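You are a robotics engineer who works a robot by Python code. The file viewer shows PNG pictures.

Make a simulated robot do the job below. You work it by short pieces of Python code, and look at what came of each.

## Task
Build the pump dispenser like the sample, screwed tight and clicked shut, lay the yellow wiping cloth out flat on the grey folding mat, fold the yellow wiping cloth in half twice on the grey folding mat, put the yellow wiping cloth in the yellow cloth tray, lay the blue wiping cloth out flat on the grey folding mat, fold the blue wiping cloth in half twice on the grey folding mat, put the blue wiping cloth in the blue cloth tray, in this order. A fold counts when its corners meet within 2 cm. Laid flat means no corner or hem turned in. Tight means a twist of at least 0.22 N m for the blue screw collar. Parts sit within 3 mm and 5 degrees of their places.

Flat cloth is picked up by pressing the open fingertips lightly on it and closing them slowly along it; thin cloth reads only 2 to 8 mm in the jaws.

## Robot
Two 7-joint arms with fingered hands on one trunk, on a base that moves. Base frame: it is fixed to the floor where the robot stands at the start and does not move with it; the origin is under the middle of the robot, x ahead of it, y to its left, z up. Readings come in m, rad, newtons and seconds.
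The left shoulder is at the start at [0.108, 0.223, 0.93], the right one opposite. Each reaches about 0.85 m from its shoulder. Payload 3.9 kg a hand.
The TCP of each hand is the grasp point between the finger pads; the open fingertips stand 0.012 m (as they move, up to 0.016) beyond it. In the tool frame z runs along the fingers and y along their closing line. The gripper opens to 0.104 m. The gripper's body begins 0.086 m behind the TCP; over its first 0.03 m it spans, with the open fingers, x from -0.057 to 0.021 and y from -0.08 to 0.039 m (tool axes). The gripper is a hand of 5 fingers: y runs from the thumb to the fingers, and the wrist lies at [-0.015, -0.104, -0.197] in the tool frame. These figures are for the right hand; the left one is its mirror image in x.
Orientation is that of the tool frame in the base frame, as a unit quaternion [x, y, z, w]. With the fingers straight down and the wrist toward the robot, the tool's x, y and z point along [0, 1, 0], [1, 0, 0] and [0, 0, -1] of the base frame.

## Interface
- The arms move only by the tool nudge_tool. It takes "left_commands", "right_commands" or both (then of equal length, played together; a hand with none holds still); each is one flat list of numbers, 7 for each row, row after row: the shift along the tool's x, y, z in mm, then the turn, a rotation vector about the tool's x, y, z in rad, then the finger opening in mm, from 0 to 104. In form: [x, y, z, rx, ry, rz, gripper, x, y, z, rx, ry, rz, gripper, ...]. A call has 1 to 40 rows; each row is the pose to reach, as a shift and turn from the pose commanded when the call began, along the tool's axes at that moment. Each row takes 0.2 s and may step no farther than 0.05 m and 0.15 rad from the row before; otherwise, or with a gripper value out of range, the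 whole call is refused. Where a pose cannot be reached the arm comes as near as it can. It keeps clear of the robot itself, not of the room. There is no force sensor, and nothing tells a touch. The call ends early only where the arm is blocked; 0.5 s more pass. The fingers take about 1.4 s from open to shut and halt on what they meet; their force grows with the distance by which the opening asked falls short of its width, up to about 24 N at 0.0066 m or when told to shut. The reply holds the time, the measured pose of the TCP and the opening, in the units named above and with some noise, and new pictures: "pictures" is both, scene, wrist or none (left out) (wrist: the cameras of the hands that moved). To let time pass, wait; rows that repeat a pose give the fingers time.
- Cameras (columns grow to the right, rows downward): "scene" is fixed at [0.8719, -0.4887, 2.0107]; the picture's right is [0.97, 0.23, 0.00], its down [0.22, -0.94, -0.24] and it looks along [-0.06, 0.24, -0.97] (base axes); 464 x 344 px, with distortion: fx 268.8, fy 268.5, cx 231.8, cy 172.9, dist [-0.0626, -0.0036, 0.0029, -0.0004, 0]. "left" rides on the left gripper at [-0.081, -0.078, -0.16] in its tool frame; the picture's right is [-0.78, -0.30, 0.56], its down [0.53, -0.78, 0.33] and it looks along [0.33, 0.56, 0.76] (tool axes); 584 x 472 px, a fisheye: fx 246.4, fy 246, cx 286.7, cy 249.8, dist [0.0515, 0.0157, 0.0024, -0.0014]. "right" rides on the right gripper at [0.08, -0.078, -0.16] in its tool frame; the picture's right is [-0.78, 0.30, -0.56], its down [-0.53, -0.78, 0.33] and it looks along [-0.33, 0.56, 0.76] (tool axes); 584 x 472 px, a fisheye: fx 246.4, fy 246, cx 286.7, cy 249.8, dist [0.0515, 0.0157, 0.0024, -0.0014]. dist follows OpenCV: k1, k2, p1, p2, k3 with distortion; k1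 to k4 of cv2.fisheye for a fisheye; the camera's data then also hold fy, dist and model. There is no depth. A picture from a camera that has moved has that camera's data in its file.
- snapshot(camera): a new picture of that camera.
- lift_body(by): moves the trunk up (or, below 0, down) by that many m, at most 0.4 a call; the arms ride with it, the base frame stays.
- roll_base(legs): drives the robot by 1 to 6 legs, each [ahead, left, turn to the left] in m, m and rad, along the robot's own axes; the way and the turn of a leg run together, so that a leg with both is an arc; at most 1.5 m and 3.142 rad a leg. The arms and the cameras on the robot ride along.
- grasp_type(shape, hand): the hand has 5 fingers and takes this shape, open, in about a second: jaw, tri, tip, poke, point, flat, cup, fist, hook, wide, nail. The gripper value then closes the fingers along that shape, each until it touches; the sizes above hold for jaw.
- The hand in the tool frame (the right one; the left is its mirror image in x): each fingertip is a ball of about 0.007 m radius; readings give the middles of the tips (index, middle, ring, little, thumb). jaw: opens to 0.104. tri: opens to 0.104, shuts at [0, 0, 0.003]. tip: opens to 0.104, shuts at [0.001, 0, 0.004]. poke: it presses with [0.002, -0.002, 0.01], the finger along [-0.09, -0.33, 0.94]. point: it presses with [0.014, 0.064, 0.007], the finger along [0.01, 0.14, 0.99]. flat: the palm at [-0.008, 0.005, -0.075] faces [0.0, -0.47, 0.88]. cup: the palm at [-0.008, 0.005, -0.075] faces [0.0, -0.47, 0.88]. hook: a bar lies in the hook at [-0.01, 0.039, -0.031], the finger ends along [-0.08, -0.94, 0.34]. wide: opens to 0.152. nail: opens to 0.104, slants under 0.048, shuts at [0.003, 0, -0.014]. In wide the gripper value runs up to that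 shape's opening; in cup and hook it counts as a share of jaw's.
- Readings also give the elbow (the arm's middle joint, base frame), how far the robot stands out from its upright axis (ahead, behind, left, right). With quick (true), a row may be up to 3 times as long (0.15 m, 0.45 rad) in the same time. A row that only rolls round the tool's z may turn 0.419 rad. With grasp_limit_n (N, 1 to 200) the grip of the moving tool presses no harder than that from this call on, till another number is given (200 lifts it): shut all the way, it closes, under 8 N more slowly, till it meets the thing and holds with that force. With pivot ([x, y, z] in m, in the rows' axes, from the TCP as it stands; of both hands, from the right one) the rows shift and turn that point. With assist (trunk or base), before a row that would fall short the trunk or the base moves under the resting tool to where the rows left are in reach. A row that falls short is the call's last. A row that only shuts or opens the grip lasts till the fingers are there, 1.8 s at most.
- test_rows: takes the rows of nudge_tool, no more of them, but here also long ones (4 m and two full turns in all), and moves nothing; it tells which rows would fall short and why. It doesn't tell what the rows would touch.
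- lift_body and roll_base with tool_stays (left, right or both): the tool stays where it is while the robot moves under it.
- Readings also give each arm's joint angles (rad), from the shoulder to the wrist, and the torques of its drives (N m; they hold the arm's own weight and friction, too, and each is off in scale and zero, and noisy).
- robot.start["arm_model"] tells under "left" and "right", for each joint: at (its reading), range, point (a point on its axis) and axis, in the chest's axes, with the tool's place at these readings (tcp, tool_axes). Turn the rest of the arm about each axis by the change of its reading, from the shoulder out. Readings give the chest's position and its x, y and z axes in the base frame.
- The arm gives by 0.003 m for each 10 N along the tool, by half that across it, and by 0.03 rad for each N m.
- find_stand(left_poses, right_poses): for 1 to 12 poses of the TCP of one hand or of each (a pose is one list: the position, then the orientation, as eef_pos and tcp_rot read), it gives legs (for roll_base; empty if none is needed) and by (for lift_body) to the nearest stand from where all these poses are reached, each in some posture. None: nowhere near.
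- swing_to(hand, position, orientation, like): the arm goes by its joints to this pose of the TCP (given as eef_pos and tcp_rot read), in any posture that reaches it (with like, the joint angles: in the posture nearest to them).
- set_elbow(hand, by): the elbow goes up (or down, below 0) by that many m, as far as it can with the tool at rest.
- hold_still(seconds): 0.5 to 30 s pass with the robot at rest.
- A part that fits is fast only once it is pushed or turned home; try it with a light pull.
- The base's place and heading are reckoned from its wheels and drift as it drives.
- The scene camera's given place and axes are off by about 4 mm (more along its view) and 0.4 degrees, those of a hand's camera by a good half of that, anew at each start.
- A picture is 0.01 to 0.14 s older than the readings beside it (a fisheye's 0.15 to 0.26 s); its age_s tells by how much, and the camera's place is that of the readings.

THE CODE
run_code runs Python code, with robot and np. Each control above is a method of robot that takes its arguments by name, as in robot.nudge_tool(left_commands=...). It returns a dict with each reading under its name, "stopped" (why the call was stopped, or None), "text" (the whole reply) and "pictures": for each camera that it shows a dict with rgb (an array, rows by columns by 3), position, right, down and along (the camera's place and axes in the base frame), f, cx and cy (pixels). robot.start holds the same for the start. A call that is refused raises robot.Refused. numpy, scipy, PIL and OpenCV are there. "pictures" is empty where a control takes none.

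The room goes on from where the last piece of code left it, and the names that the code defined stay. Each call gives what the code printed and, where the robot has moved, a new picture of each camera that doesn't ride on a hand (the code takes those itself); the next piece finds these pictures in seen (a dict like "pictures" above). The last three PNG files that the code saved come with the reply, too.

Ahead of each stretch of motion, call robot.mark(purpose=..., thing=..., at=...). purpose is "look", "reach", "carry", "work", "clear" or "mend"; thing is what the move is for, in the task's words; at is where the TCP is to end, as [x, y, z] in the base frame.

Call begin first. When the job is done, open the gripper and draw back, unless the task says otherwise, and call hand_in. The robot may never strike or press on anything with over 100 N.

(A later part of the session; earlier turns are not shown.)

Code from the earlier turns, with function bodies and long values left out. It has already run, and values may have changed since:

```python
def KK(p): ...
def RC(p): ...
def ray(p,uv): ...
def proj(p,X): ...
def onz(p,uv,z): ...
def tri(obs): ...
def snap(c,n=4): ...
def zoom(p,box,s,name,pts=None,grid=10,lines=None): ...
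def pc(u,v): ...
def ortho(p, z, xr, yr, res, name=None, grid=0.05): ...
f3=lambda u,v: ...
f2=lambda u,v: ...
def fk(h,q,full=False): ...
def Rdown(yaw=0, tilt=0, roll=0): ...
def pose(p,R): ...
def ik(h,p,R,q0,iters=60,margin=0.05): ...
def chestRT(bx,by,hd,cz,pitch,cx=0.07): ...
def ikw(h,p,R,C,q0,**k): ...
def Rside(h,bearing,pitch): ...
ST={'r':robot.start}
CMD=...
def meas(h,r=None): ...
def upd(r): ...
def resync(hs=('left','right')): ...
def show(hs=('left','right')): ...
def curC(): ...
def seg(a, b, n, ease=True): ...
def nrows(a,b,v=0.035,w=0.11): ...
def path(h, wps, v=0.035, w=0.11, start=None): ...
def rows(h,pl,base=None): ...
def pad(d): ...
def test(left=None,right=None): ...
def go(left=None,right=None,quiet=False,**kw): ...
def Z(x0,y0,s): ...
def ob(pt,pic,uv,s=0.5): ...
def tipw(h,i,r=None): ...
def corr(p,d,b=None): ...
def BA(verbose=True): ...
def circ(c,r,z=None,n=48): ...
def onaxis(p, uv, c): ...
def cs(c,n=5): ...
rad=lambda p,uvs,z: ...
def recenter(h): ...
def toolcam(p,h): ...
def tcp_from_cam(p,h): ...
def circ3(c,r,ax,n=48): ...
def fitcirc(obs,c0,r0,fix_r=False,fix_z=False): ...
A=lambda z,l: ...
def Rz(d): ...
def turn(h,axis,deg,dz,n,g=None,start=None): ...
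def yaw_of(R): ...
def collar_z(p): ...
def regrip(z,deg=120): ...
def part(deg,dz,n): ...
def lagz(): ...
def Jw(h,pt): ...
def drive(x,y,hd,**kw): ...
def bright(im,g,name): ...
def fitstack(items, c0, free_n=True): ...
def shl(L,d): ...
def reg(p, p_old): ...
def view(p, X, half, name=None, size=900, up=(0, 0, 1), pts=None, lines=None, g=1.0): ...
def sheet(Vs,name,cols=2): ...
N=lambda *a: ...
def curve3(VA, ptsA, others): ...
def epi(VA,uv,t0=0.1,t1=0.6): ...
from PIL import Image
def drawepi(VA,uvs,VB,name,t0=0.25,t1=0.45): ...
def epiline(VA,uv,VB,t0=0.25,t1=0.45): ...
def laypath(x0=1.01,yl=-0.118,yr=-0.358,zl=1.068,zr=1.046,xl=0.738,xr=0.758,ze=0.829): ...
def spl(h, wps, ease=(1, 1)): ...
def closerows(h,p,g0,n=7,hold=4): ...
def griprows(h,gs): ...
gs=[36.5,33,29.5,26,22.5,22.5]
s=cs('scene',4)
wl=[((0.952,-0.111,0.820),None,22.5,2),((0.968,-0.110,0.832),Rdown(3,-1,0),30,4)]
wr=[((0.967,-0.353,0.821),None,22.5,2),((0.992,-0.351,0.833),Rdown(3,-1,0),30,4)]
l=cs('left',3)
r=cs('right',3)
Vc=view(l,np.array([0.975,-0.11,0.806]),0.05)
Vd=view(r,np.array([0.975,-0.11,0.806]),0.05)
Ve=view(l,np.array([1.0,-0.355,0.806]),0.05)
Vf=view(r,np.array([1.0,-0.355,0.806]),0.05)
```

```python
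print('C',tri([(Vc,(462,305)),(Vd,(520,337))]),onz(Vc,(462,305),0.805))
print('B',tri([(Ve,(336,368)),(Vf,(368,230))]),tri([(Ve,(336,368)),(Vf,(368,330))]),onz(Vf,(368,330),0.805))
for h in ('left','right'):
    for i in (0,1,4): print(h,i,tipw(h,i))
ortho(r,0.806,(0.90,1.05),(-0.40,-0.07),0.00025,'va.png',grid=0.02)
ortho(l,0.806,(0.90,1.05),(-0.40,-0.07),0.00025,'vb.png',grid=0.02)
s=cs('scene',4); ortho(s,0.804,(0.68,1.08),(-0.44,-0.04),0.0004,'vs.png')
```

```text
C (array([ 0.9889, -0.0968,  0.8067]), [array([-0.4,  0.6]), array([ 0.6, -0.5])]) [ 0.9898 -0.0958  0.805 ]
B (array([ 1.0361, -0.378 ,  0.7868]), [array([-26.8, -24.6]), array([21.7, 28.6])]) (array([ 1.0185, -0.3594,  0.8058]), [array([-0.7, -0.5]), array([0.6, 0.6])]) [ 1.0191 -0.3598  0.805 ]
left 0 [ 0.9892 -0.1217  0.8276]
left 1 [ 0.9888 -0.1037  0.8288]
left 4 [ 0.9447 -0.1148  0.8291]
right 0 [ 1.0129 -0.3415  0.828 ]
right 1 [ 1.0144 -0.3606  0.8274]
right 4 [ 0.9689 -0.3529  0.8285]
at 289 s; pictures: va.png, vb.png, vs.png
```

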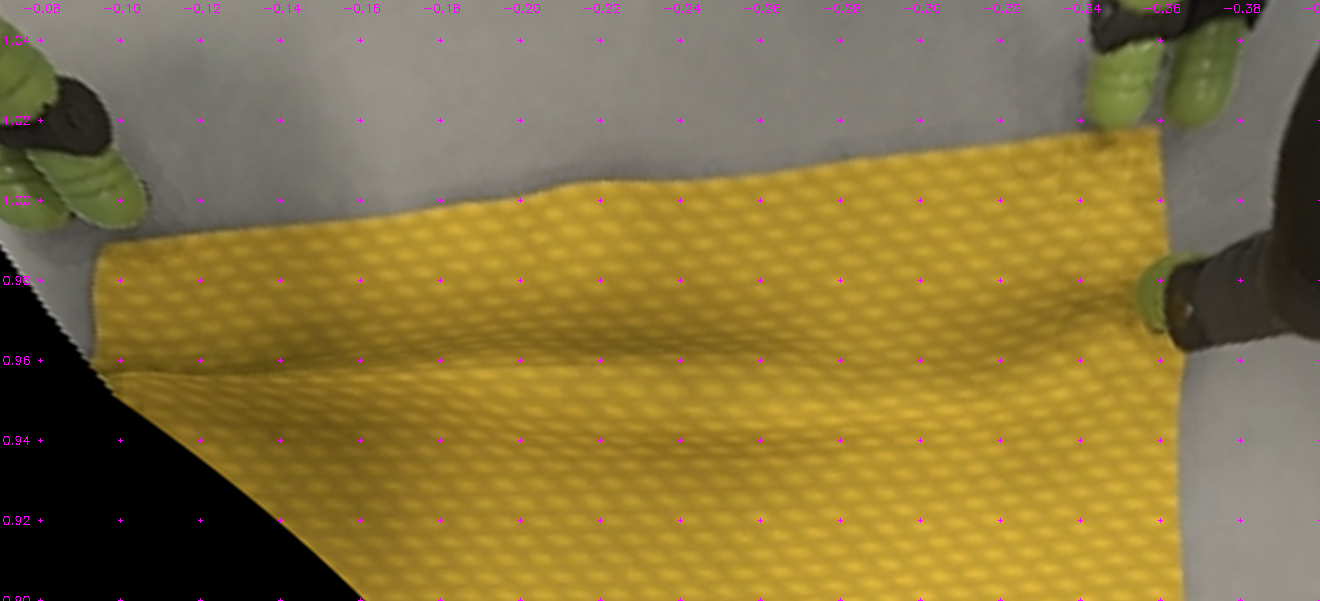

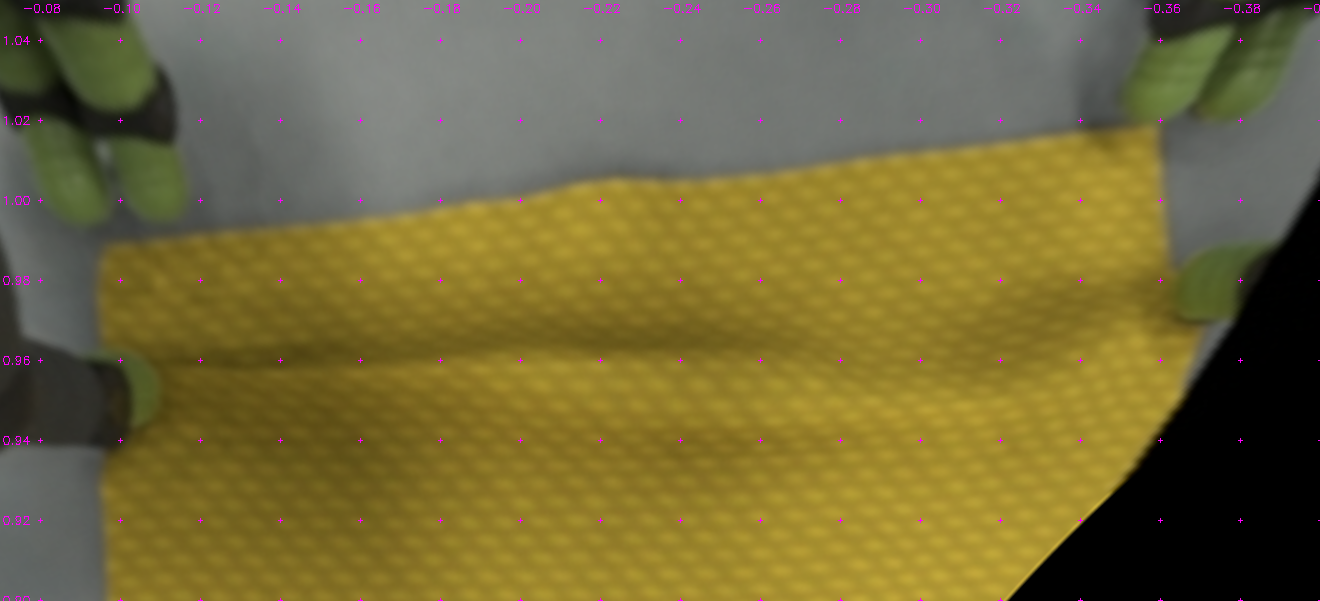

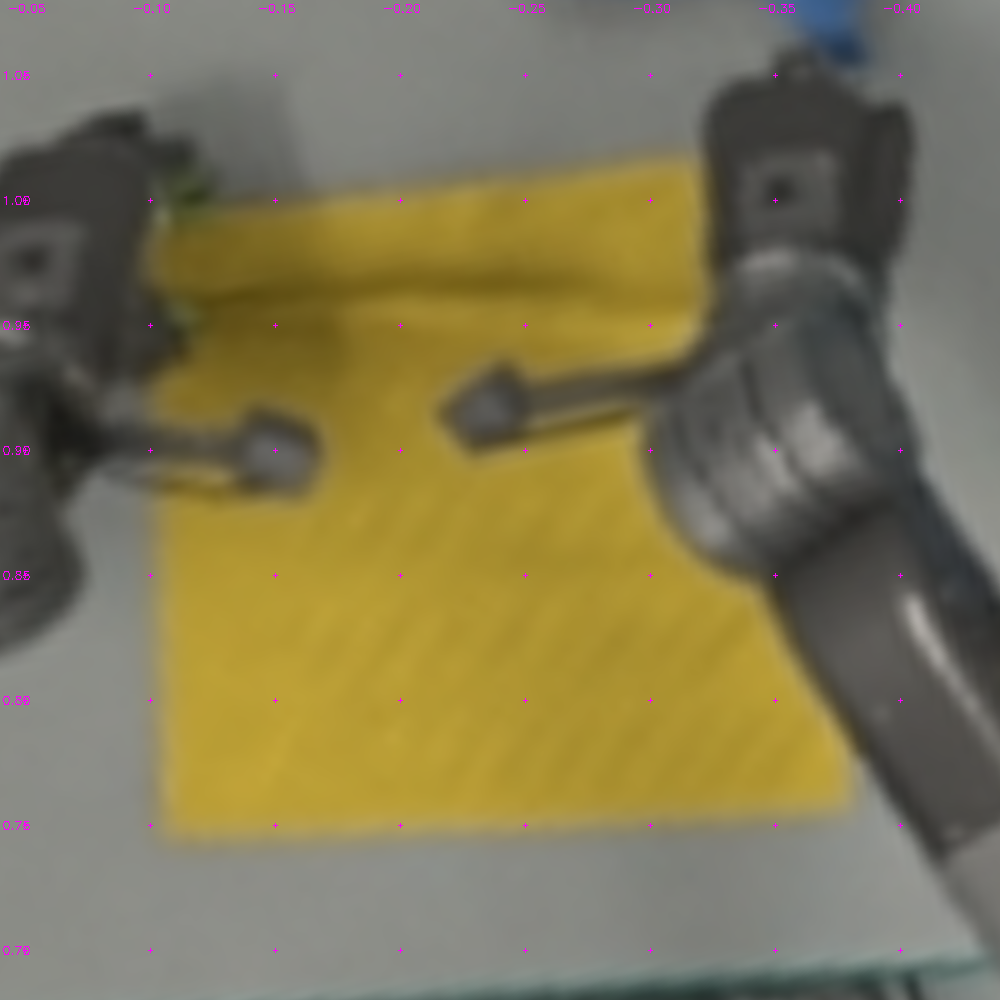

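```python
robot.mark(purpose='reach',thing='middle line of the yellow wiping cloth',at=[0.894,-0.351,0.812])
Rp=Rdown(3,-1.5,0)
wl=[((0.955,-0.111,0.850),Rp,34,2),((0.895,-0.112,0.850),Rp,40,3),((0.878,-0.112,0.825),Rp,40,3),((0.878,-0.112,0.8085),Rp,40,3),(None,None,40,1)]
wr=[((0.978,-0.351,0.850),Rp,34,2),((0.912,-0.351,0.850),Rp,40,3),((0.894,-0.351,0.826),Rp,40,3),((0.894,-0.351,0.8098),Rp,40,3),(None,None,40,1)]
go(spl('left',wl),spl('right',wr))
for h in ('left','right'):
    print(ST['r'][h+'_fingertips'])
    for i in (0,1,4): print(h,i,tipw(h,i))
l=cs('left',2); r=cs('right',2); s=cs('scene',4)
l70,r70,s70=l,r,s
ortho(r,0.805,(0.76,1.05),(-0.40,-0.07),0.0003,'va.png',grid=0.02)
ortho(l,0.805,(0.76,1.05),(-0.40,-0.07),0.0003,'vb.png',grid=0.02)
ortho(s,0.804,(0.68,1.08),(-0.44,-0.04),0.0004,'vs.png')
```

```text
left [ 0.8789 -0.1147  0.815 ] err mm [ 0.9 -2.7  6.5] rot [-0.006 -0.014  0.001] w 0.0391 q [ 0.97  0.34 -1.62  1.75  0.32 -1.44  1.62] tau [8.61, -0.59, 2.95, 2.33, 0.49, 0.36, 0.01] elb [0.7315, 0.1927, 1.0658]
right [ 0.8929 -0.3512  0.814 ] err mm [-1.1 -0.2  4.2] rot [ 0.004 -0.015 -0.004] w 0.0401 q [ 0.34  0.78 -0.74  1.9  -2.78  1.12 -2.35] tau [4.75, 6.66, 2.65, 2.26, 0.33, 0.24, 0.01] elb [0.5589, -0.5638, 1.0203]
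t 292.3 base [0.4604, -0.1194, -0.011] chest [0.4283, -0.1201, 1.2425]
[[-0.0081, 0.0263, 0.0043], [0.0091, 0.0273, 0.0034], [0.025, -0.0076, -0.0544], [0.0364, -0.0083, -0.062], [0.0002, -0.0284, 0.0022]]
left 0 [ 0.9055 -0.1214  0.8104]
left 1 [ 0.9056 -0.1042  0.8112]
left 4 [ 0.8505 -0.116   0.8132]
[[0.0074, 0.0263, 0.0036], [-0.0092, 0.0265, 0.003], [-0.0256, -0.0063, -0.0563], [-0.036, -0.0096, -0.0619], [-0.0016, -0.0283, 0.0023]]
right 0 [ 0.9188 -0.3425  0.8101]
right 1 [ 0.9198 -0.3591  0.8107]
right 4 [ 0.8647 -0.3542  0.812 ]
at 292 s; pictures: scene, va.png, vb.png, vs.png
```

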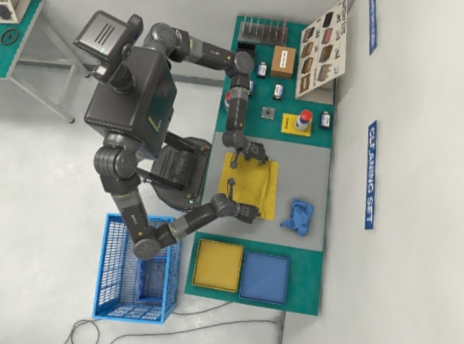

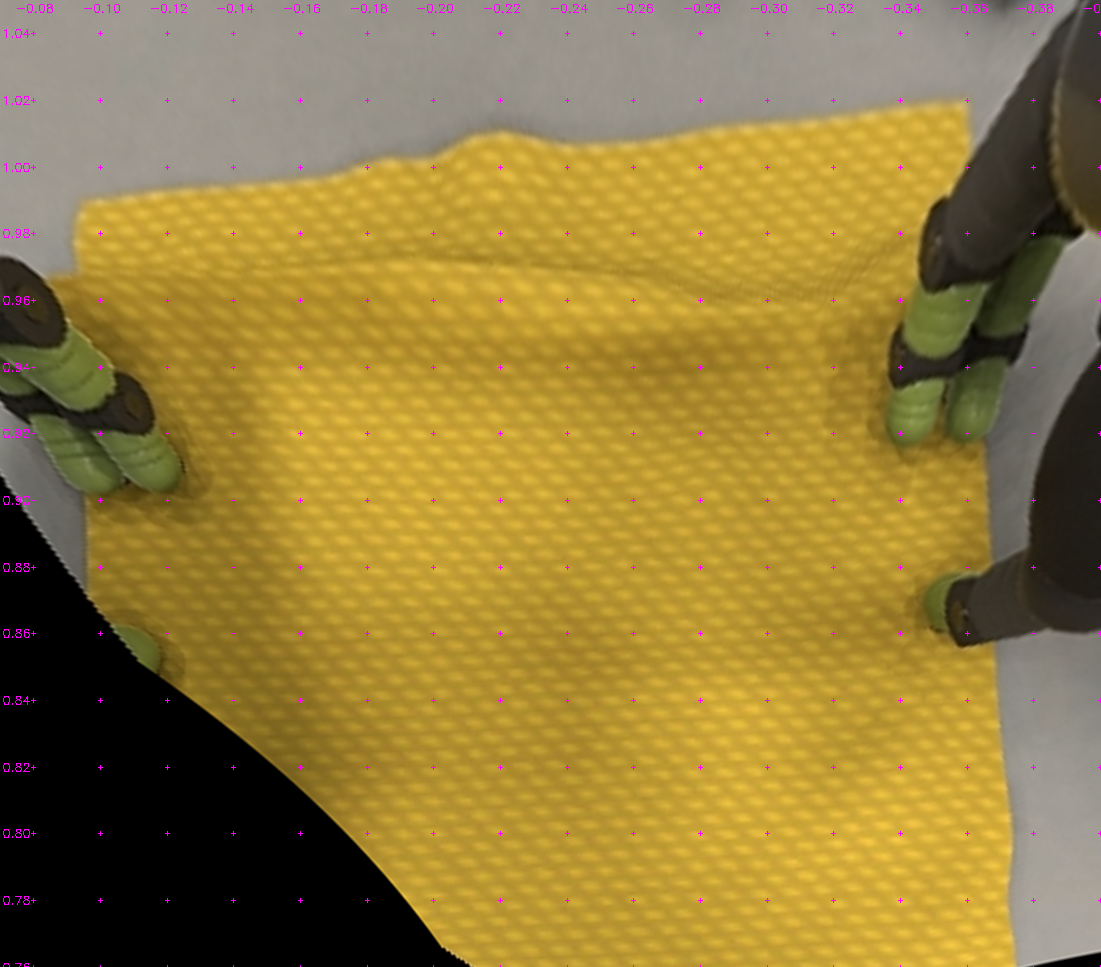

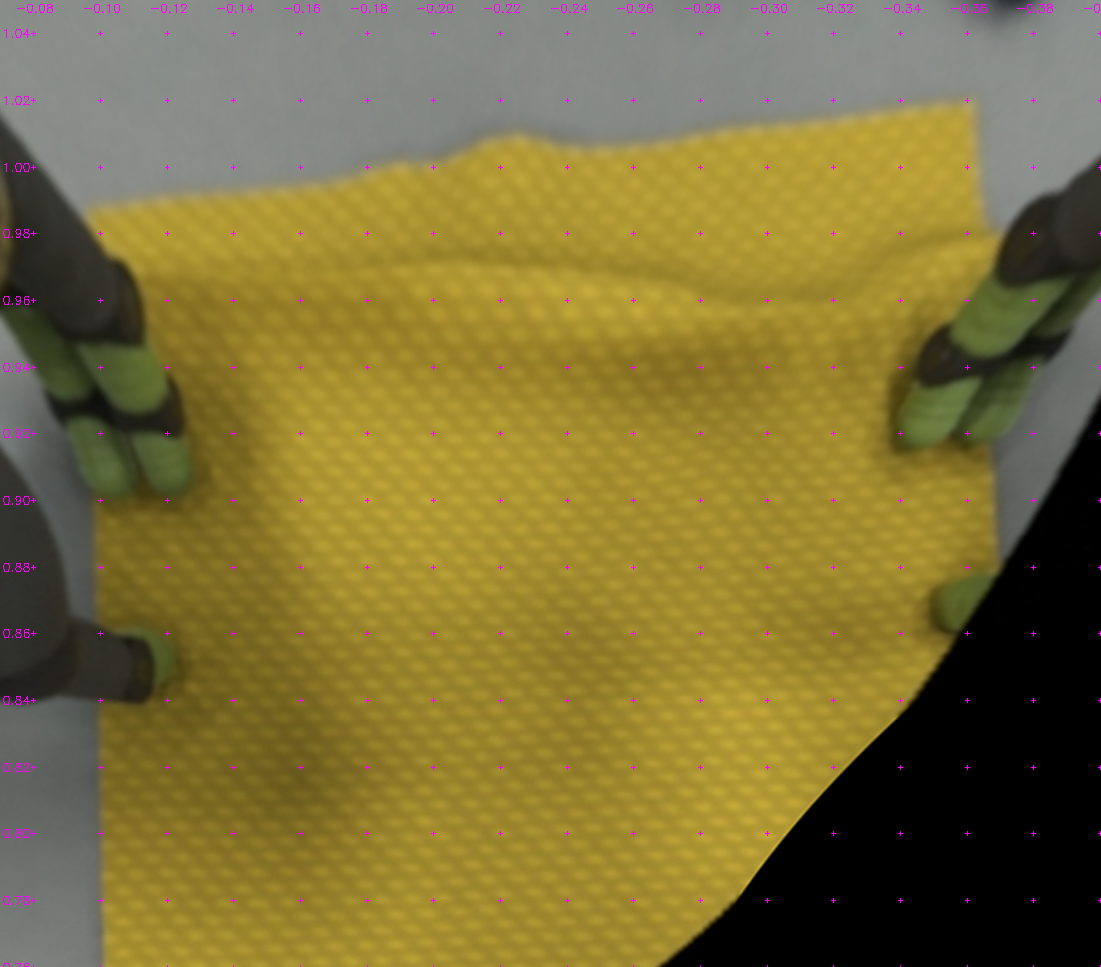

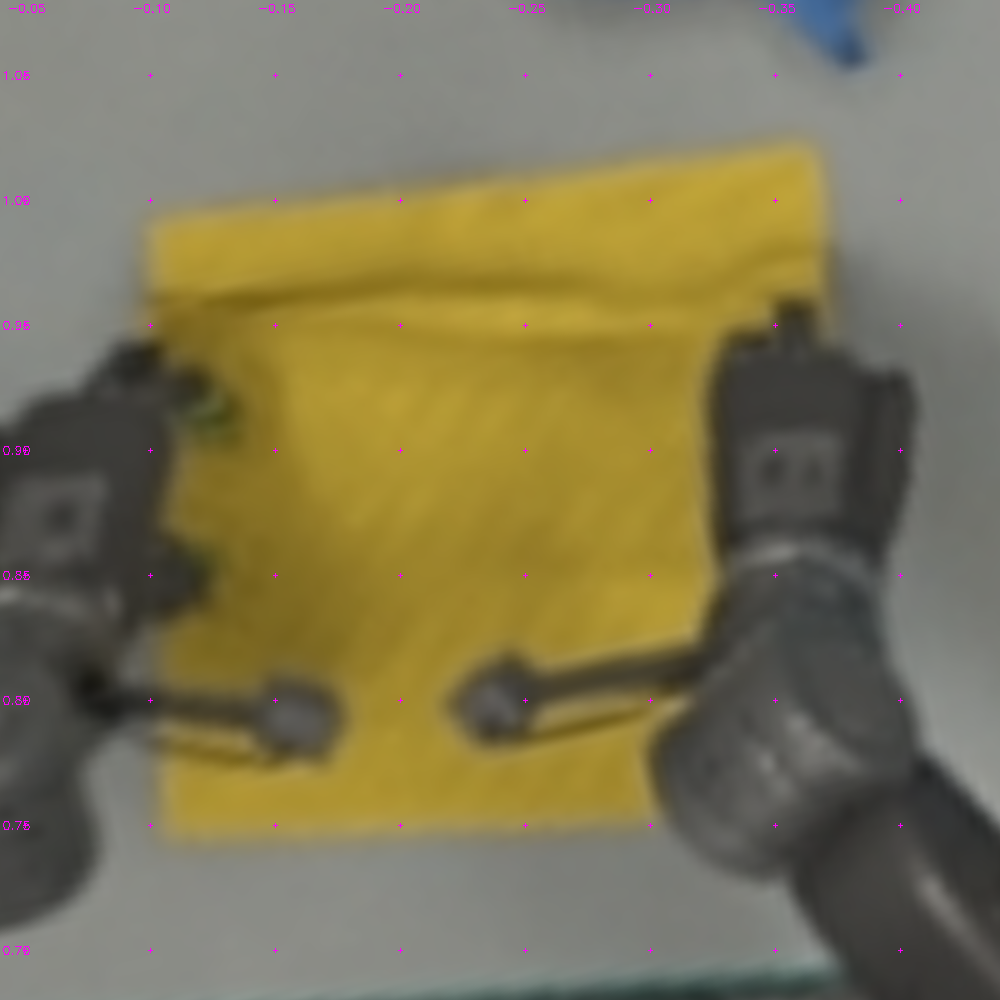

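```python
gs=[36.5,33,29.5,29.5]
go(griprows('left',gs),griprows('right',gs),grasp_limit_n=12)
def look_mid():
    global l,r,s
    for h in ('left','right'):
        print(ST['r'][h+'_fingertips'])
        for i in (0,1,4): print(h,i,tipw(h,i))
    l=cs('left',1); r=cs('right',1); s=cs('scene',2)
    ortho(r,0.805,(0.76,1.05),(-0.40,-0.07),0.0003,'va.png',grid=0.02)
    ortho(l,0.805,(0.76,1.05),(-0.40,-0.07),0.0003,'vb.png',grid=0.02)
    ortho(s,0.804,(0.68,1.08),(-0.44,-0.04),0.0004,'vs.png')
look_mid()
```

```text
left [ 0.88   -0.1154  0.8146] err mm [ 2.  -3.4  6.1] rot [-0.007 -0.009  0.006] w 0.0325 q [ 0.97  0.34 -1.61  1.74  0.33 -1.43  1.61] tau [7.85, 0.04, 2.26, 3.61, 0.89, 0.14, -0.02] elb [0.7292, 0.1936, 1.0653]
right [ 0.897  -0.3518  0.8147] err mm [ 3.  -0.8  4.9] rot [ 0.004 -0.015 -0.007] w 0.0294 q [ 0.34  0.78 -0.74  1.9  -2.78  1.12 -2.35] tau [3.24, 6.06, 1.54, 1.88, 0.86, 0.83, -0.11] elb [0.5625, -0.5612, 1.0191]
t 294.1 base [0.4604, -0.1194, -0.011] chest [0.4306, -0.1202, 1.2441]
[[-0.0086, 0.0244, 0.0038], [0.0092, 0.0222, 0.0041], [0.025, -0.0076, -0.0544], [0.0364, -0.0083, -0.062], [0.0003, -0.0225, 0.0031]]
left 0 [ 0.9048 -0.1226  0.8104]
left 1 [ 0.9016 -0.105   0.81  ]
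left 4 [ 0.8575 -0.1164  0.8119]
[[0.0082, 0.0222, 0.004], [-0.0087, 0.0217, 0.0036], [-0.0256, -0.0063, -0.0563], [-0.0356, -0.0079, -0.0625], [-0.0001, -0.0232, 0.0035]]
right 0 [ 0.9188 -0.3426  0.8105]
right 1 [ 0.919  -0.3595  0.8108]
right 4 [ 0.8738 -0.3529  0.8115]
at 294 s; pictures: scene, va.png, vb.png, vs.png
```

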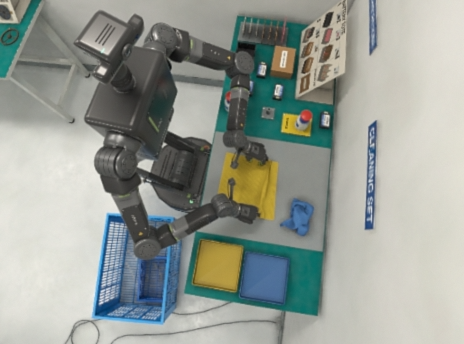

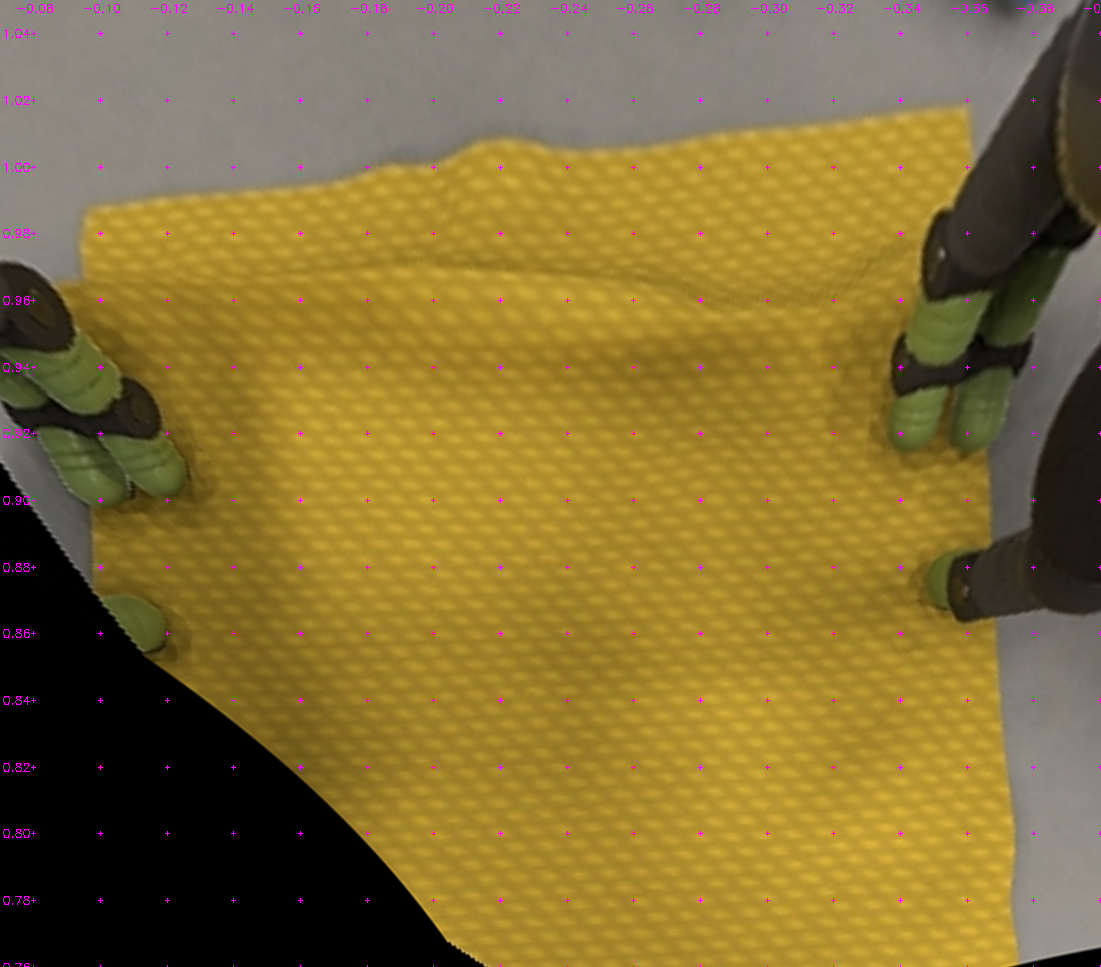

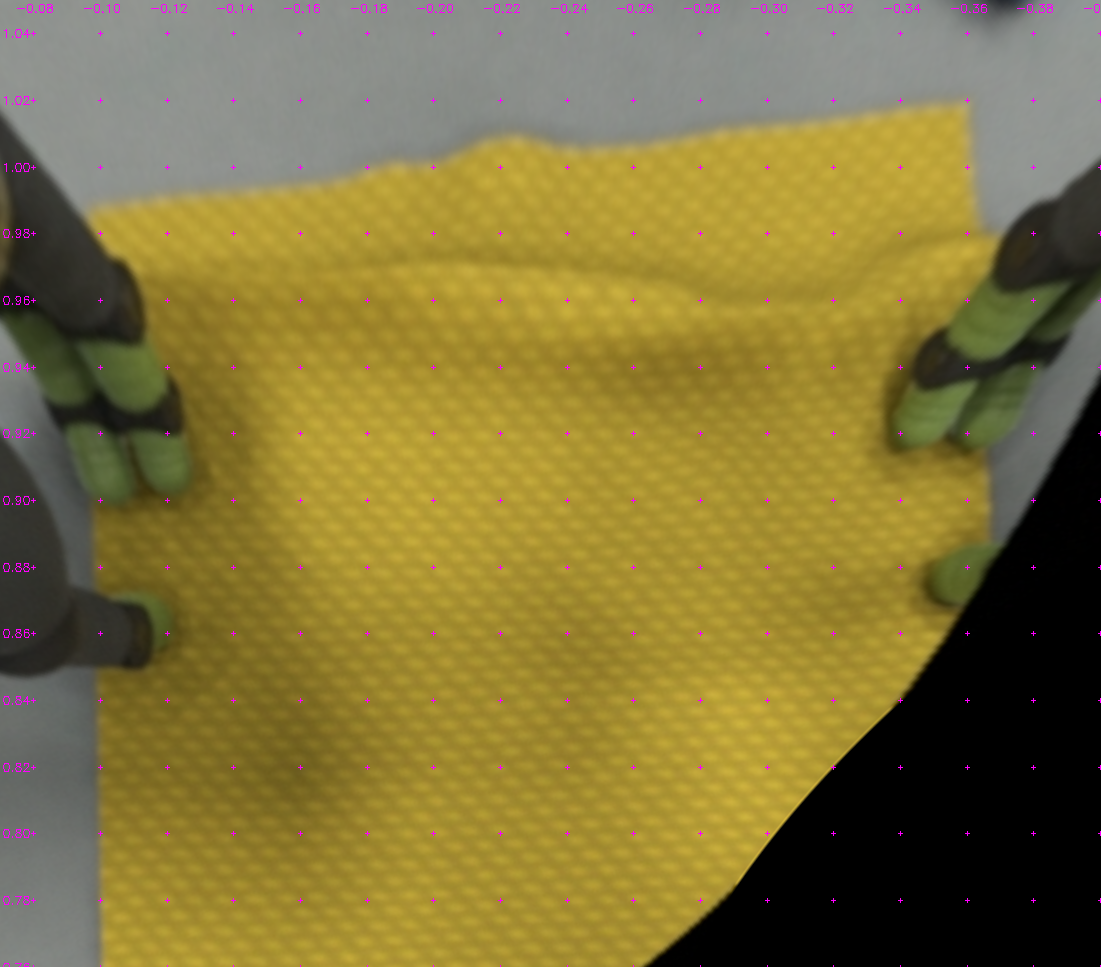

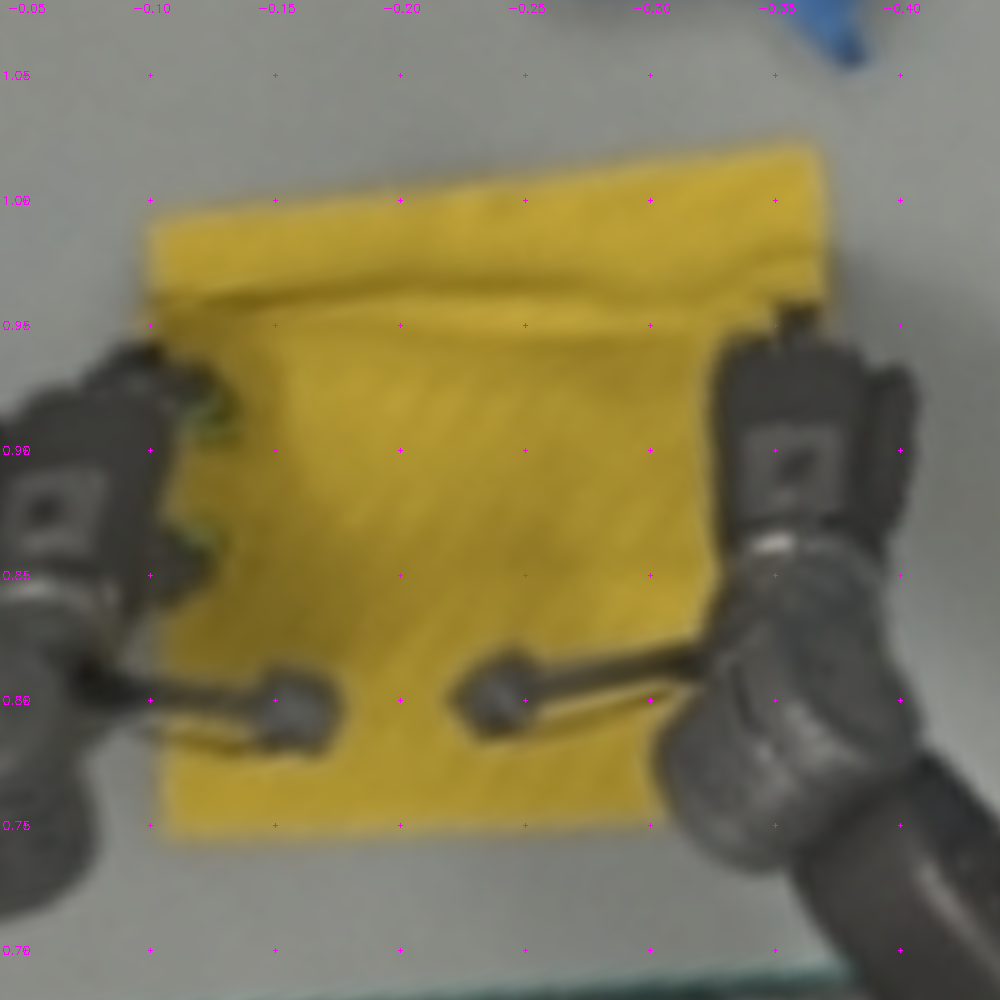

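```python
Rp=Rdown(3,0.6,0)
def rows2(h,p,Rm,gs): return [[np.array(p,float),Rm,float(g)] for g in gs]
gs=[29.5,29.5,26,22.5,22.5]
go(rows2('left',(0.879,-0.112,0.8088),Rp,gs),rows2('right',(0.895,-0.351,0.810),Rp,gs))
look_mid()
```

```text
left [ 0.8797 -0.1148  0.8131] err mm [ 0.7 -2.8  4.3] rot [-0.006 -0.007  0.006] w 0.0194 q [ 0.96  0.34 -1.63  1.76  0.28 -1.44  1.64] tau [10.29, -0.25, 3.67, 3.68, 0.28, 0.12, -0.02] elb [0.7276, 0.191, 1.0583]
right [ 0.8951 -0.3503  0.8148] err mm [0.1 0.7 4.8] rot [ 0.004 -0.008  0.001] w 0.0192 q [ 0.33  0.79 -0.74  1.91 -2.81  1.09 -2.34] tau [4.92, 7.11, 2.77, 2.18, 0.26, 0.56, -0.04] elb [0.5562, -0.567, 1.0202]
t 296.0 base [0.4605, -0.1194, -0.011] chest [0.4306, -0.1201, 1.2441]
[[-0.008, 0.0145, 0.0024], [0.0084, 0.014, 0.0029], [0.0252, -0.0074, -0.0607], [0.0356, -0.0078, -0.0672], [-0.0007, -0.0132, 0.0022]]
left 0 [ 0.8947 -0.122   0.811 ]
left 1 [ 0.8932 -0.1056  0.8104]
left 4 [ 0.8666 -0.1163  0.8107]
[[0.0093, 0.0192, 0.0039], [-0.0086, 0.0184, 0.0045], [-0.0256, -0.0063, -0.0563], [-0.0356, -0.0079, -0.0625], [0.0009, -0.0146, 0.003]]
right 0 [ 0.9138 -0.34    0.8113]
right 1 [ 0.914  -0.3579  0.8106]
right 4 [ 0.8805 -0.3502  0.8115]
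at 296 s; pictures: scene, va.png, vb.png, vs.png
```

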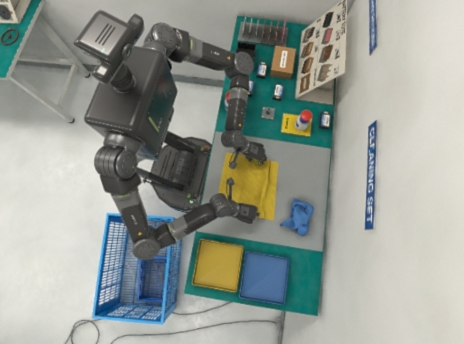

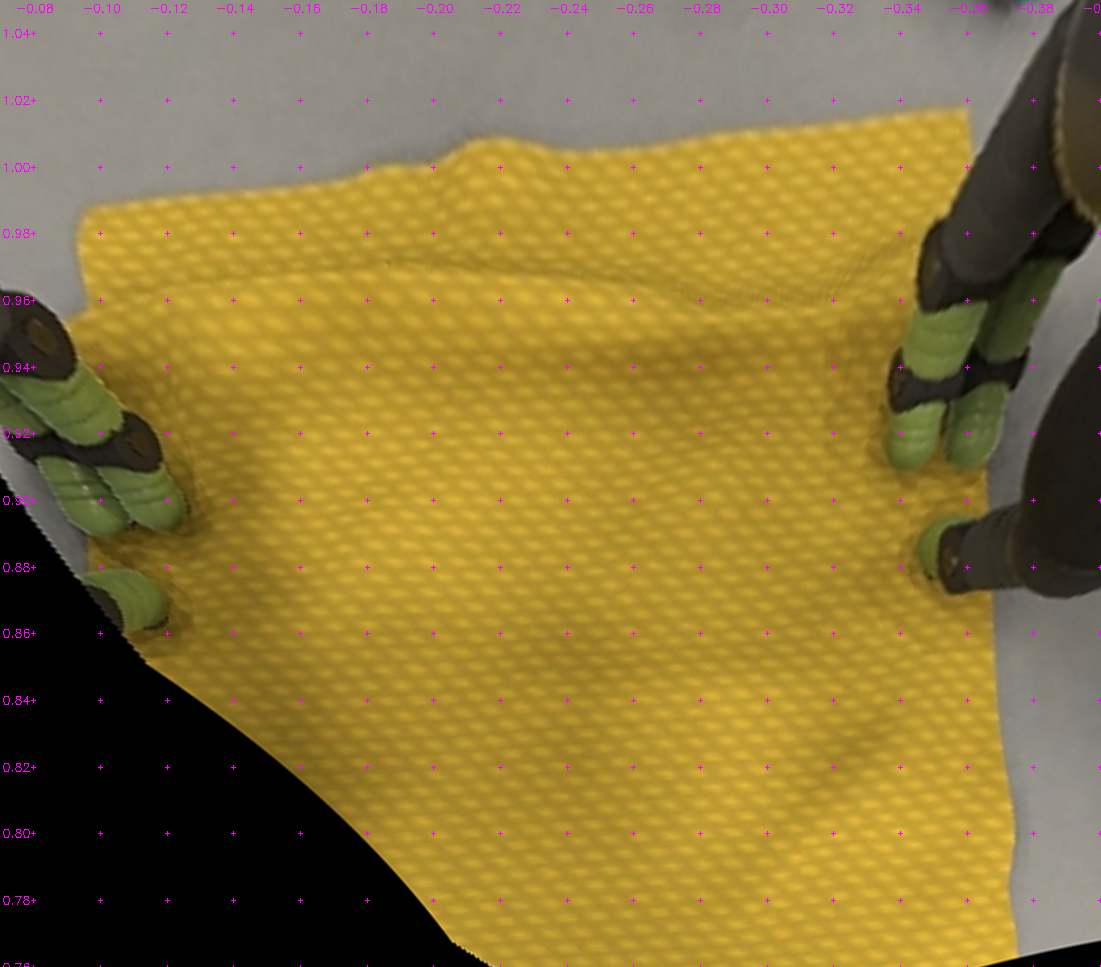

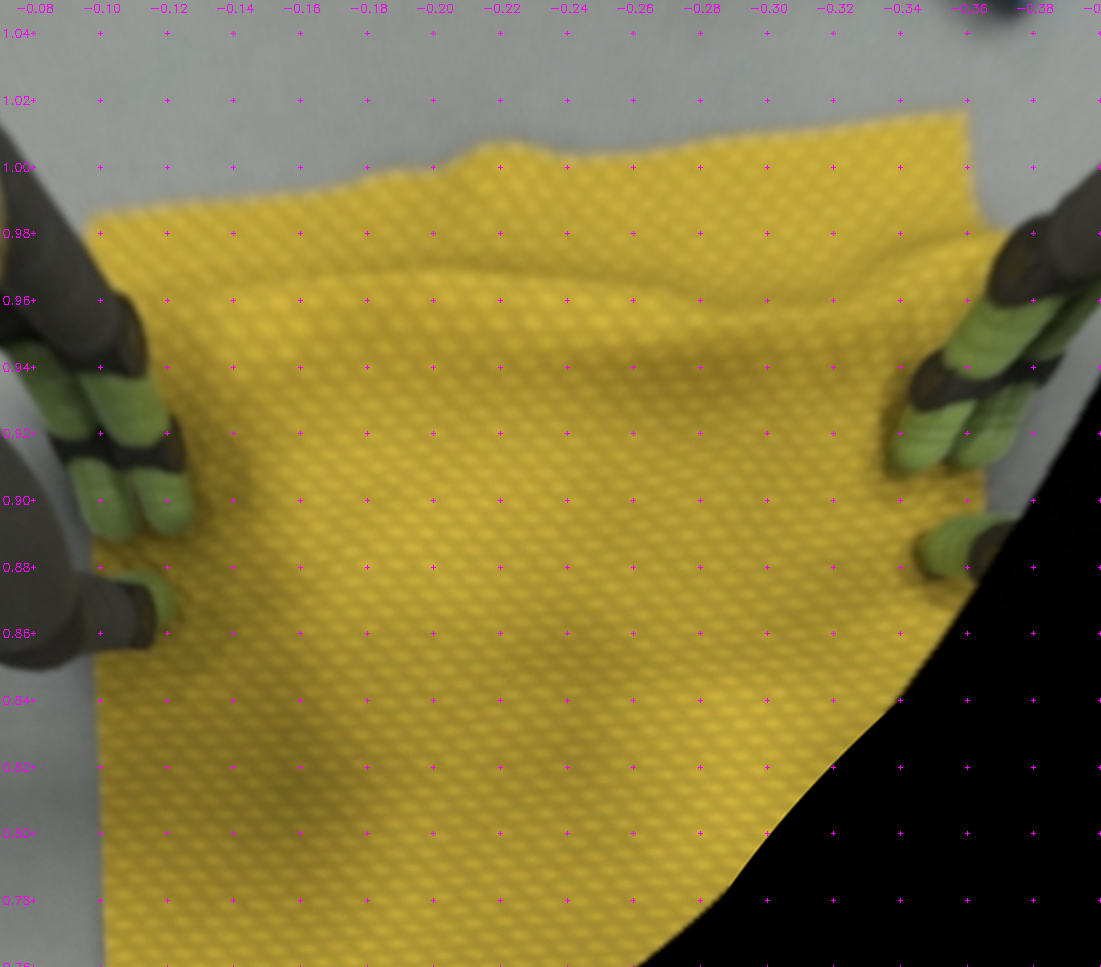

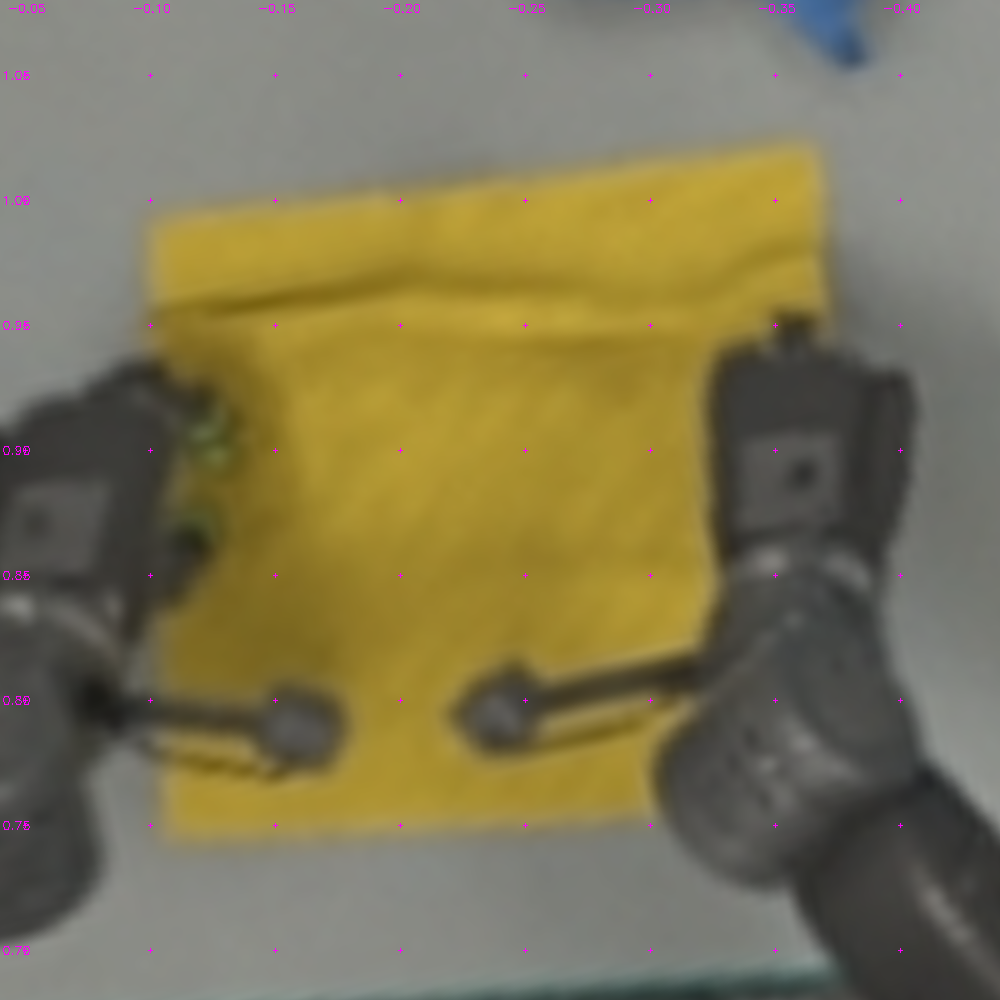

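```python
robot.mark(purpose='mend',thing='middle line of the yellow wiping cloth (wider pinch)',at=[0.894,-0.351,0.815])
wl=[((0.878,-0.112,0.826),Rp,22.5,2),((0.874,-0.112,0.832),Rp,84,1),(None,None,84,3)]
wr=[((0.895,-0.351,0.827),Rp,22.5,2),((0.893,-0.351,0.833),Rp,84,1),(None,None,84,3)]
go(spl('left',wl),spl('right',wr),grasp_limit_n=16)
look_mid()
```

```text
left [ 0.8731 -0.1147  0.8334] err mm [-0.9 -2.7  1.4] rot [-0.006  0.002  0.001] w 0.0846 q [ 1.    0.35 -1.62  1.82  0.32 -1.5   1.64] tau [12.66, -0.11, 5.95, 3.54, -0.7, 0.05, 0.09] elb [0.7355, 0.1974, 1.0699]
right [ 0.8923 -0.3524  0.8302] err mm [-0.7 -1.4 -2.8] rot [-0.     0.002  0.004] w 0.0842 q [ 0.34  0.81 -0.73  1.96 -2.78  1.14 -2.34] tau [9.73, 6.56, 6.0, 4.23, -0.45, -0.51, 0.08] elb [0.5592, -0.57, 1.024]
t 297.6 base [0.4603, -0.1194, -0.011] chest [0.4313, -0.1216, 1.2444]
[[-0.0089, 0.049, 0.0039], [0.0093, 0.0485, 0.0038], [0.0248, -0.0077, -0.0559], [0.0365, -0.008, -0.0618], [-0.0002, -0.0507, 0.0027]]
left 0 [ 0.9225 -0.121   0.83  ]
left 1 [ 0.9211 -0.1028  0.8299]
left 4 [ 0.8225 -0.1176  0.8303]
[[0.008, 0.0486, 0.0041], [-0.0087, 0.0486, 0.0044], [-0.0256, -0.0063, -0.0563], [-0.0356, -0.0079, -0.0625], [0.0001, -0.0501, 0.0033]]
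right 0 [ 0.9404 -0.3417  0.8265]
right 1 [ 0.9413 -0.3583  0.8262]
right 4 [ 0.8423 -0.3551  0.8265]
at 298 s; pictures: scene, va.png, vb.png, vs.png
```

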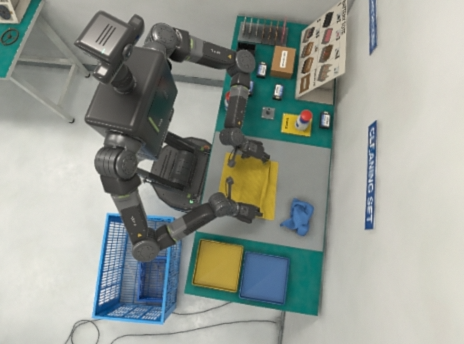

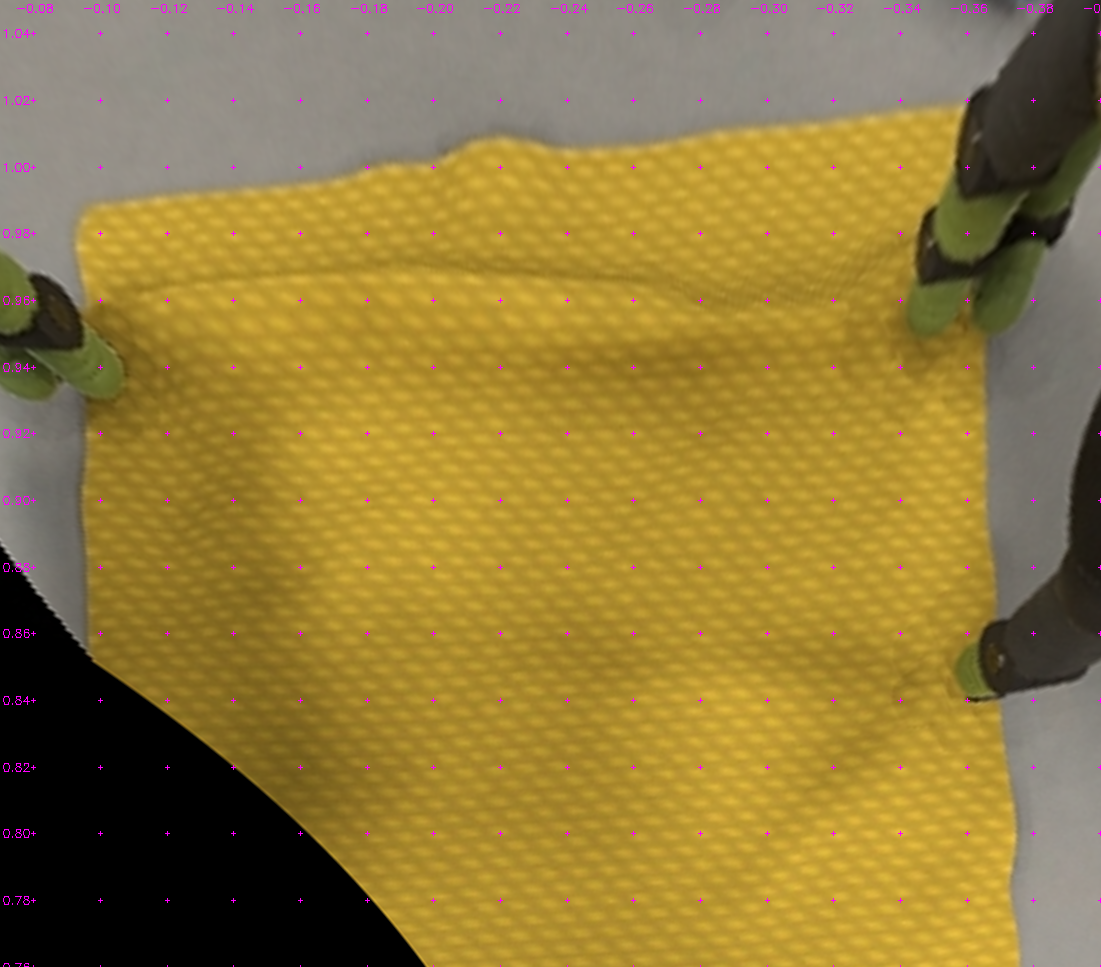

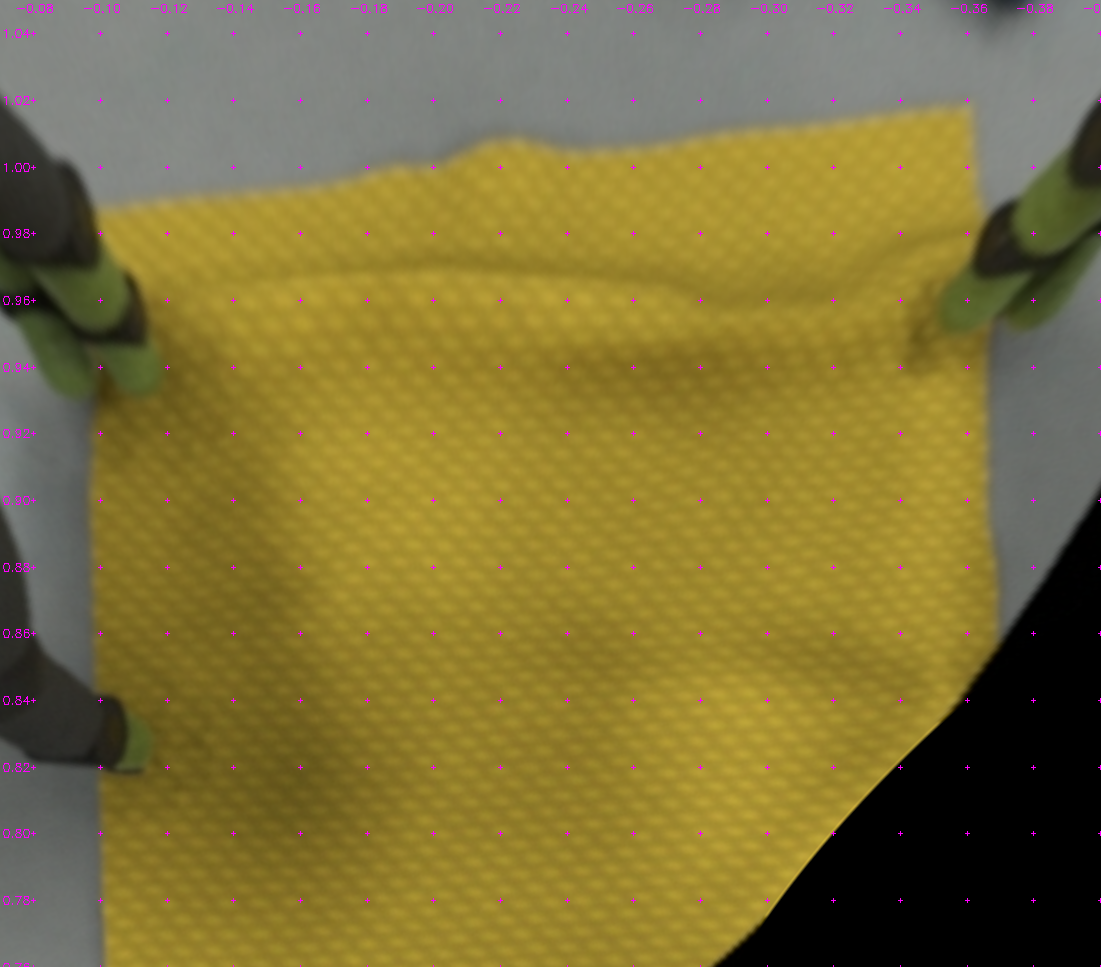

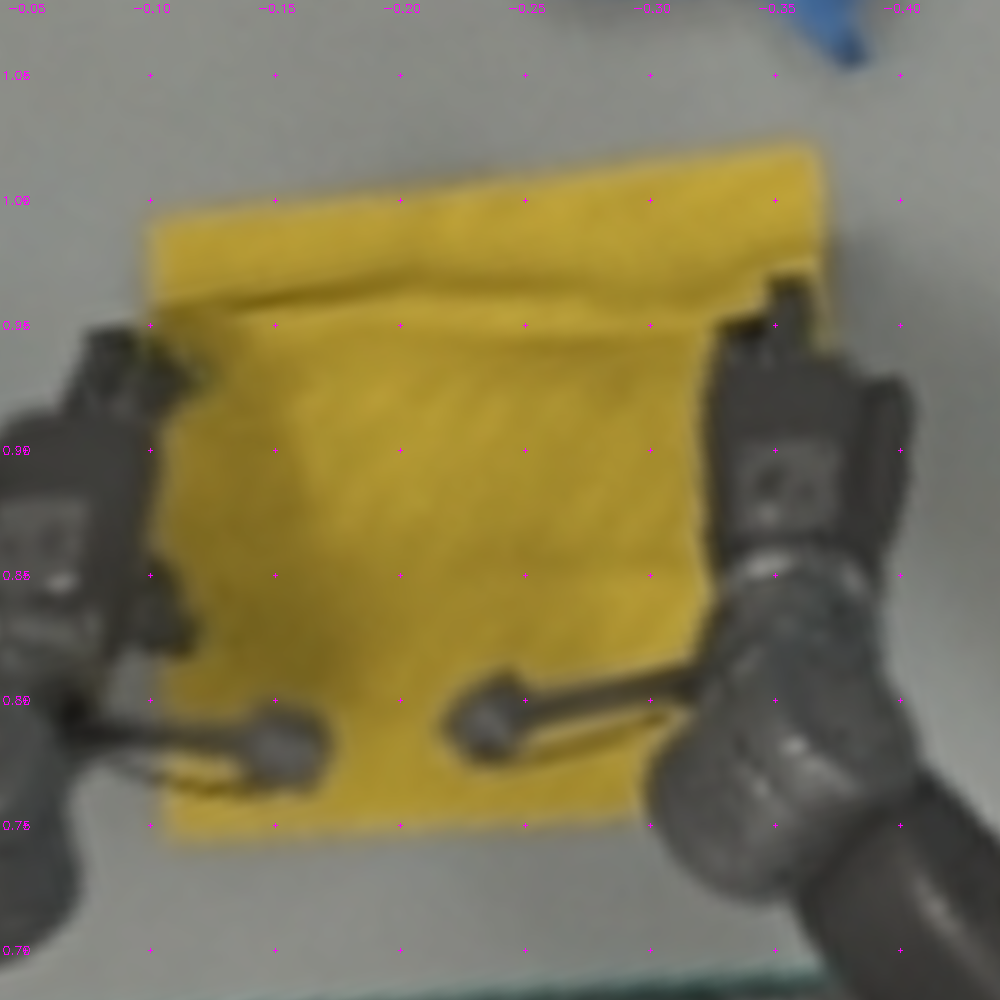

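```python
Rp=Rdown(3,-0.4,0)
pl=np.array([0.875,-0.116,0.8095]); pr=np.array([0.894,-0.347,0.8112])
gs=[80.5,77,73.5,70,66.5,63,59.5,56,56]
L=spl('left',[(pl+[0,0,0.012],Rp,84,2),(pl,Rp,84,3),(None,None,84,1)])+rows2('left',pl,Rp,gs)
R=spl('right',[(pr+[0,0,0.012],Rp,84,2),(pr,Rp,84,3),(None,None,84,1)])+rows2('right',pr,Rp,gs)
go(L,R)
look_mid()
```

```text
left [ 0.8728 -0.1195  0.8145] err mm [-2.2 -3.5  5. ] rot [-0.008 -0.004  0.004] w 0.0576 q [ 0.96  0.33 -1.63  1.76  0.3  -1.45  1.64] tau [11.55, -0.29, 4.47, 2.69, -0.3, 0.1, 0.06] elb [0.7309, 0.1886, 1.0614]
right [ 0.8922 -0.348   0.8146] err mm [-1.8 -1.   3.4] rot [-0.002 -0.007 -0.004] w 0.0564 q [ 0.34  0.78 -0.75  1.91 -2.8   1.12 -2.33] tau [7.53, 5.93, 4.33, 2.8, -0.17, -0.19, 0.06] elb [0.5583, -0.5644, 1.0171]
t 304.4 base [0.4603, -0.1194, -0.011] chest [0.428, -0.1194, 1.2443]
[[-0.0094, 0.0361, 0.0041], [0.009, 0.0361, 0.0022], [0.0236, -0.0069, -0.0549], [0.0365, -0.008, -0.0618], [-0.0008, -0.0368, 0.0025]]
left 0 [ 0.9094 -0.1269  0.8104]
left 1 [ 0.9083 -0.1085  0.8121]
left 4 [ 0.8361 -0.1224  0.8121]
[[0.009, 0.0348, 0.0044], [-0.009, 0.0346, 0.0048], [-0.0251, -0.0068, -0.0554], [-0.0356, -0.0079, -0.0625], [0.0, -0.0375, 0.0033]]
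right 0 [ 0.9265 -0.3374  0.8102]
right 1 [ 0.9272 -0.3553  0.8098]
right 4 [ 0.8547 -0.3498  0.8113]
at 305 s; pictures: scene, va.png, vb.png, vs.png
```

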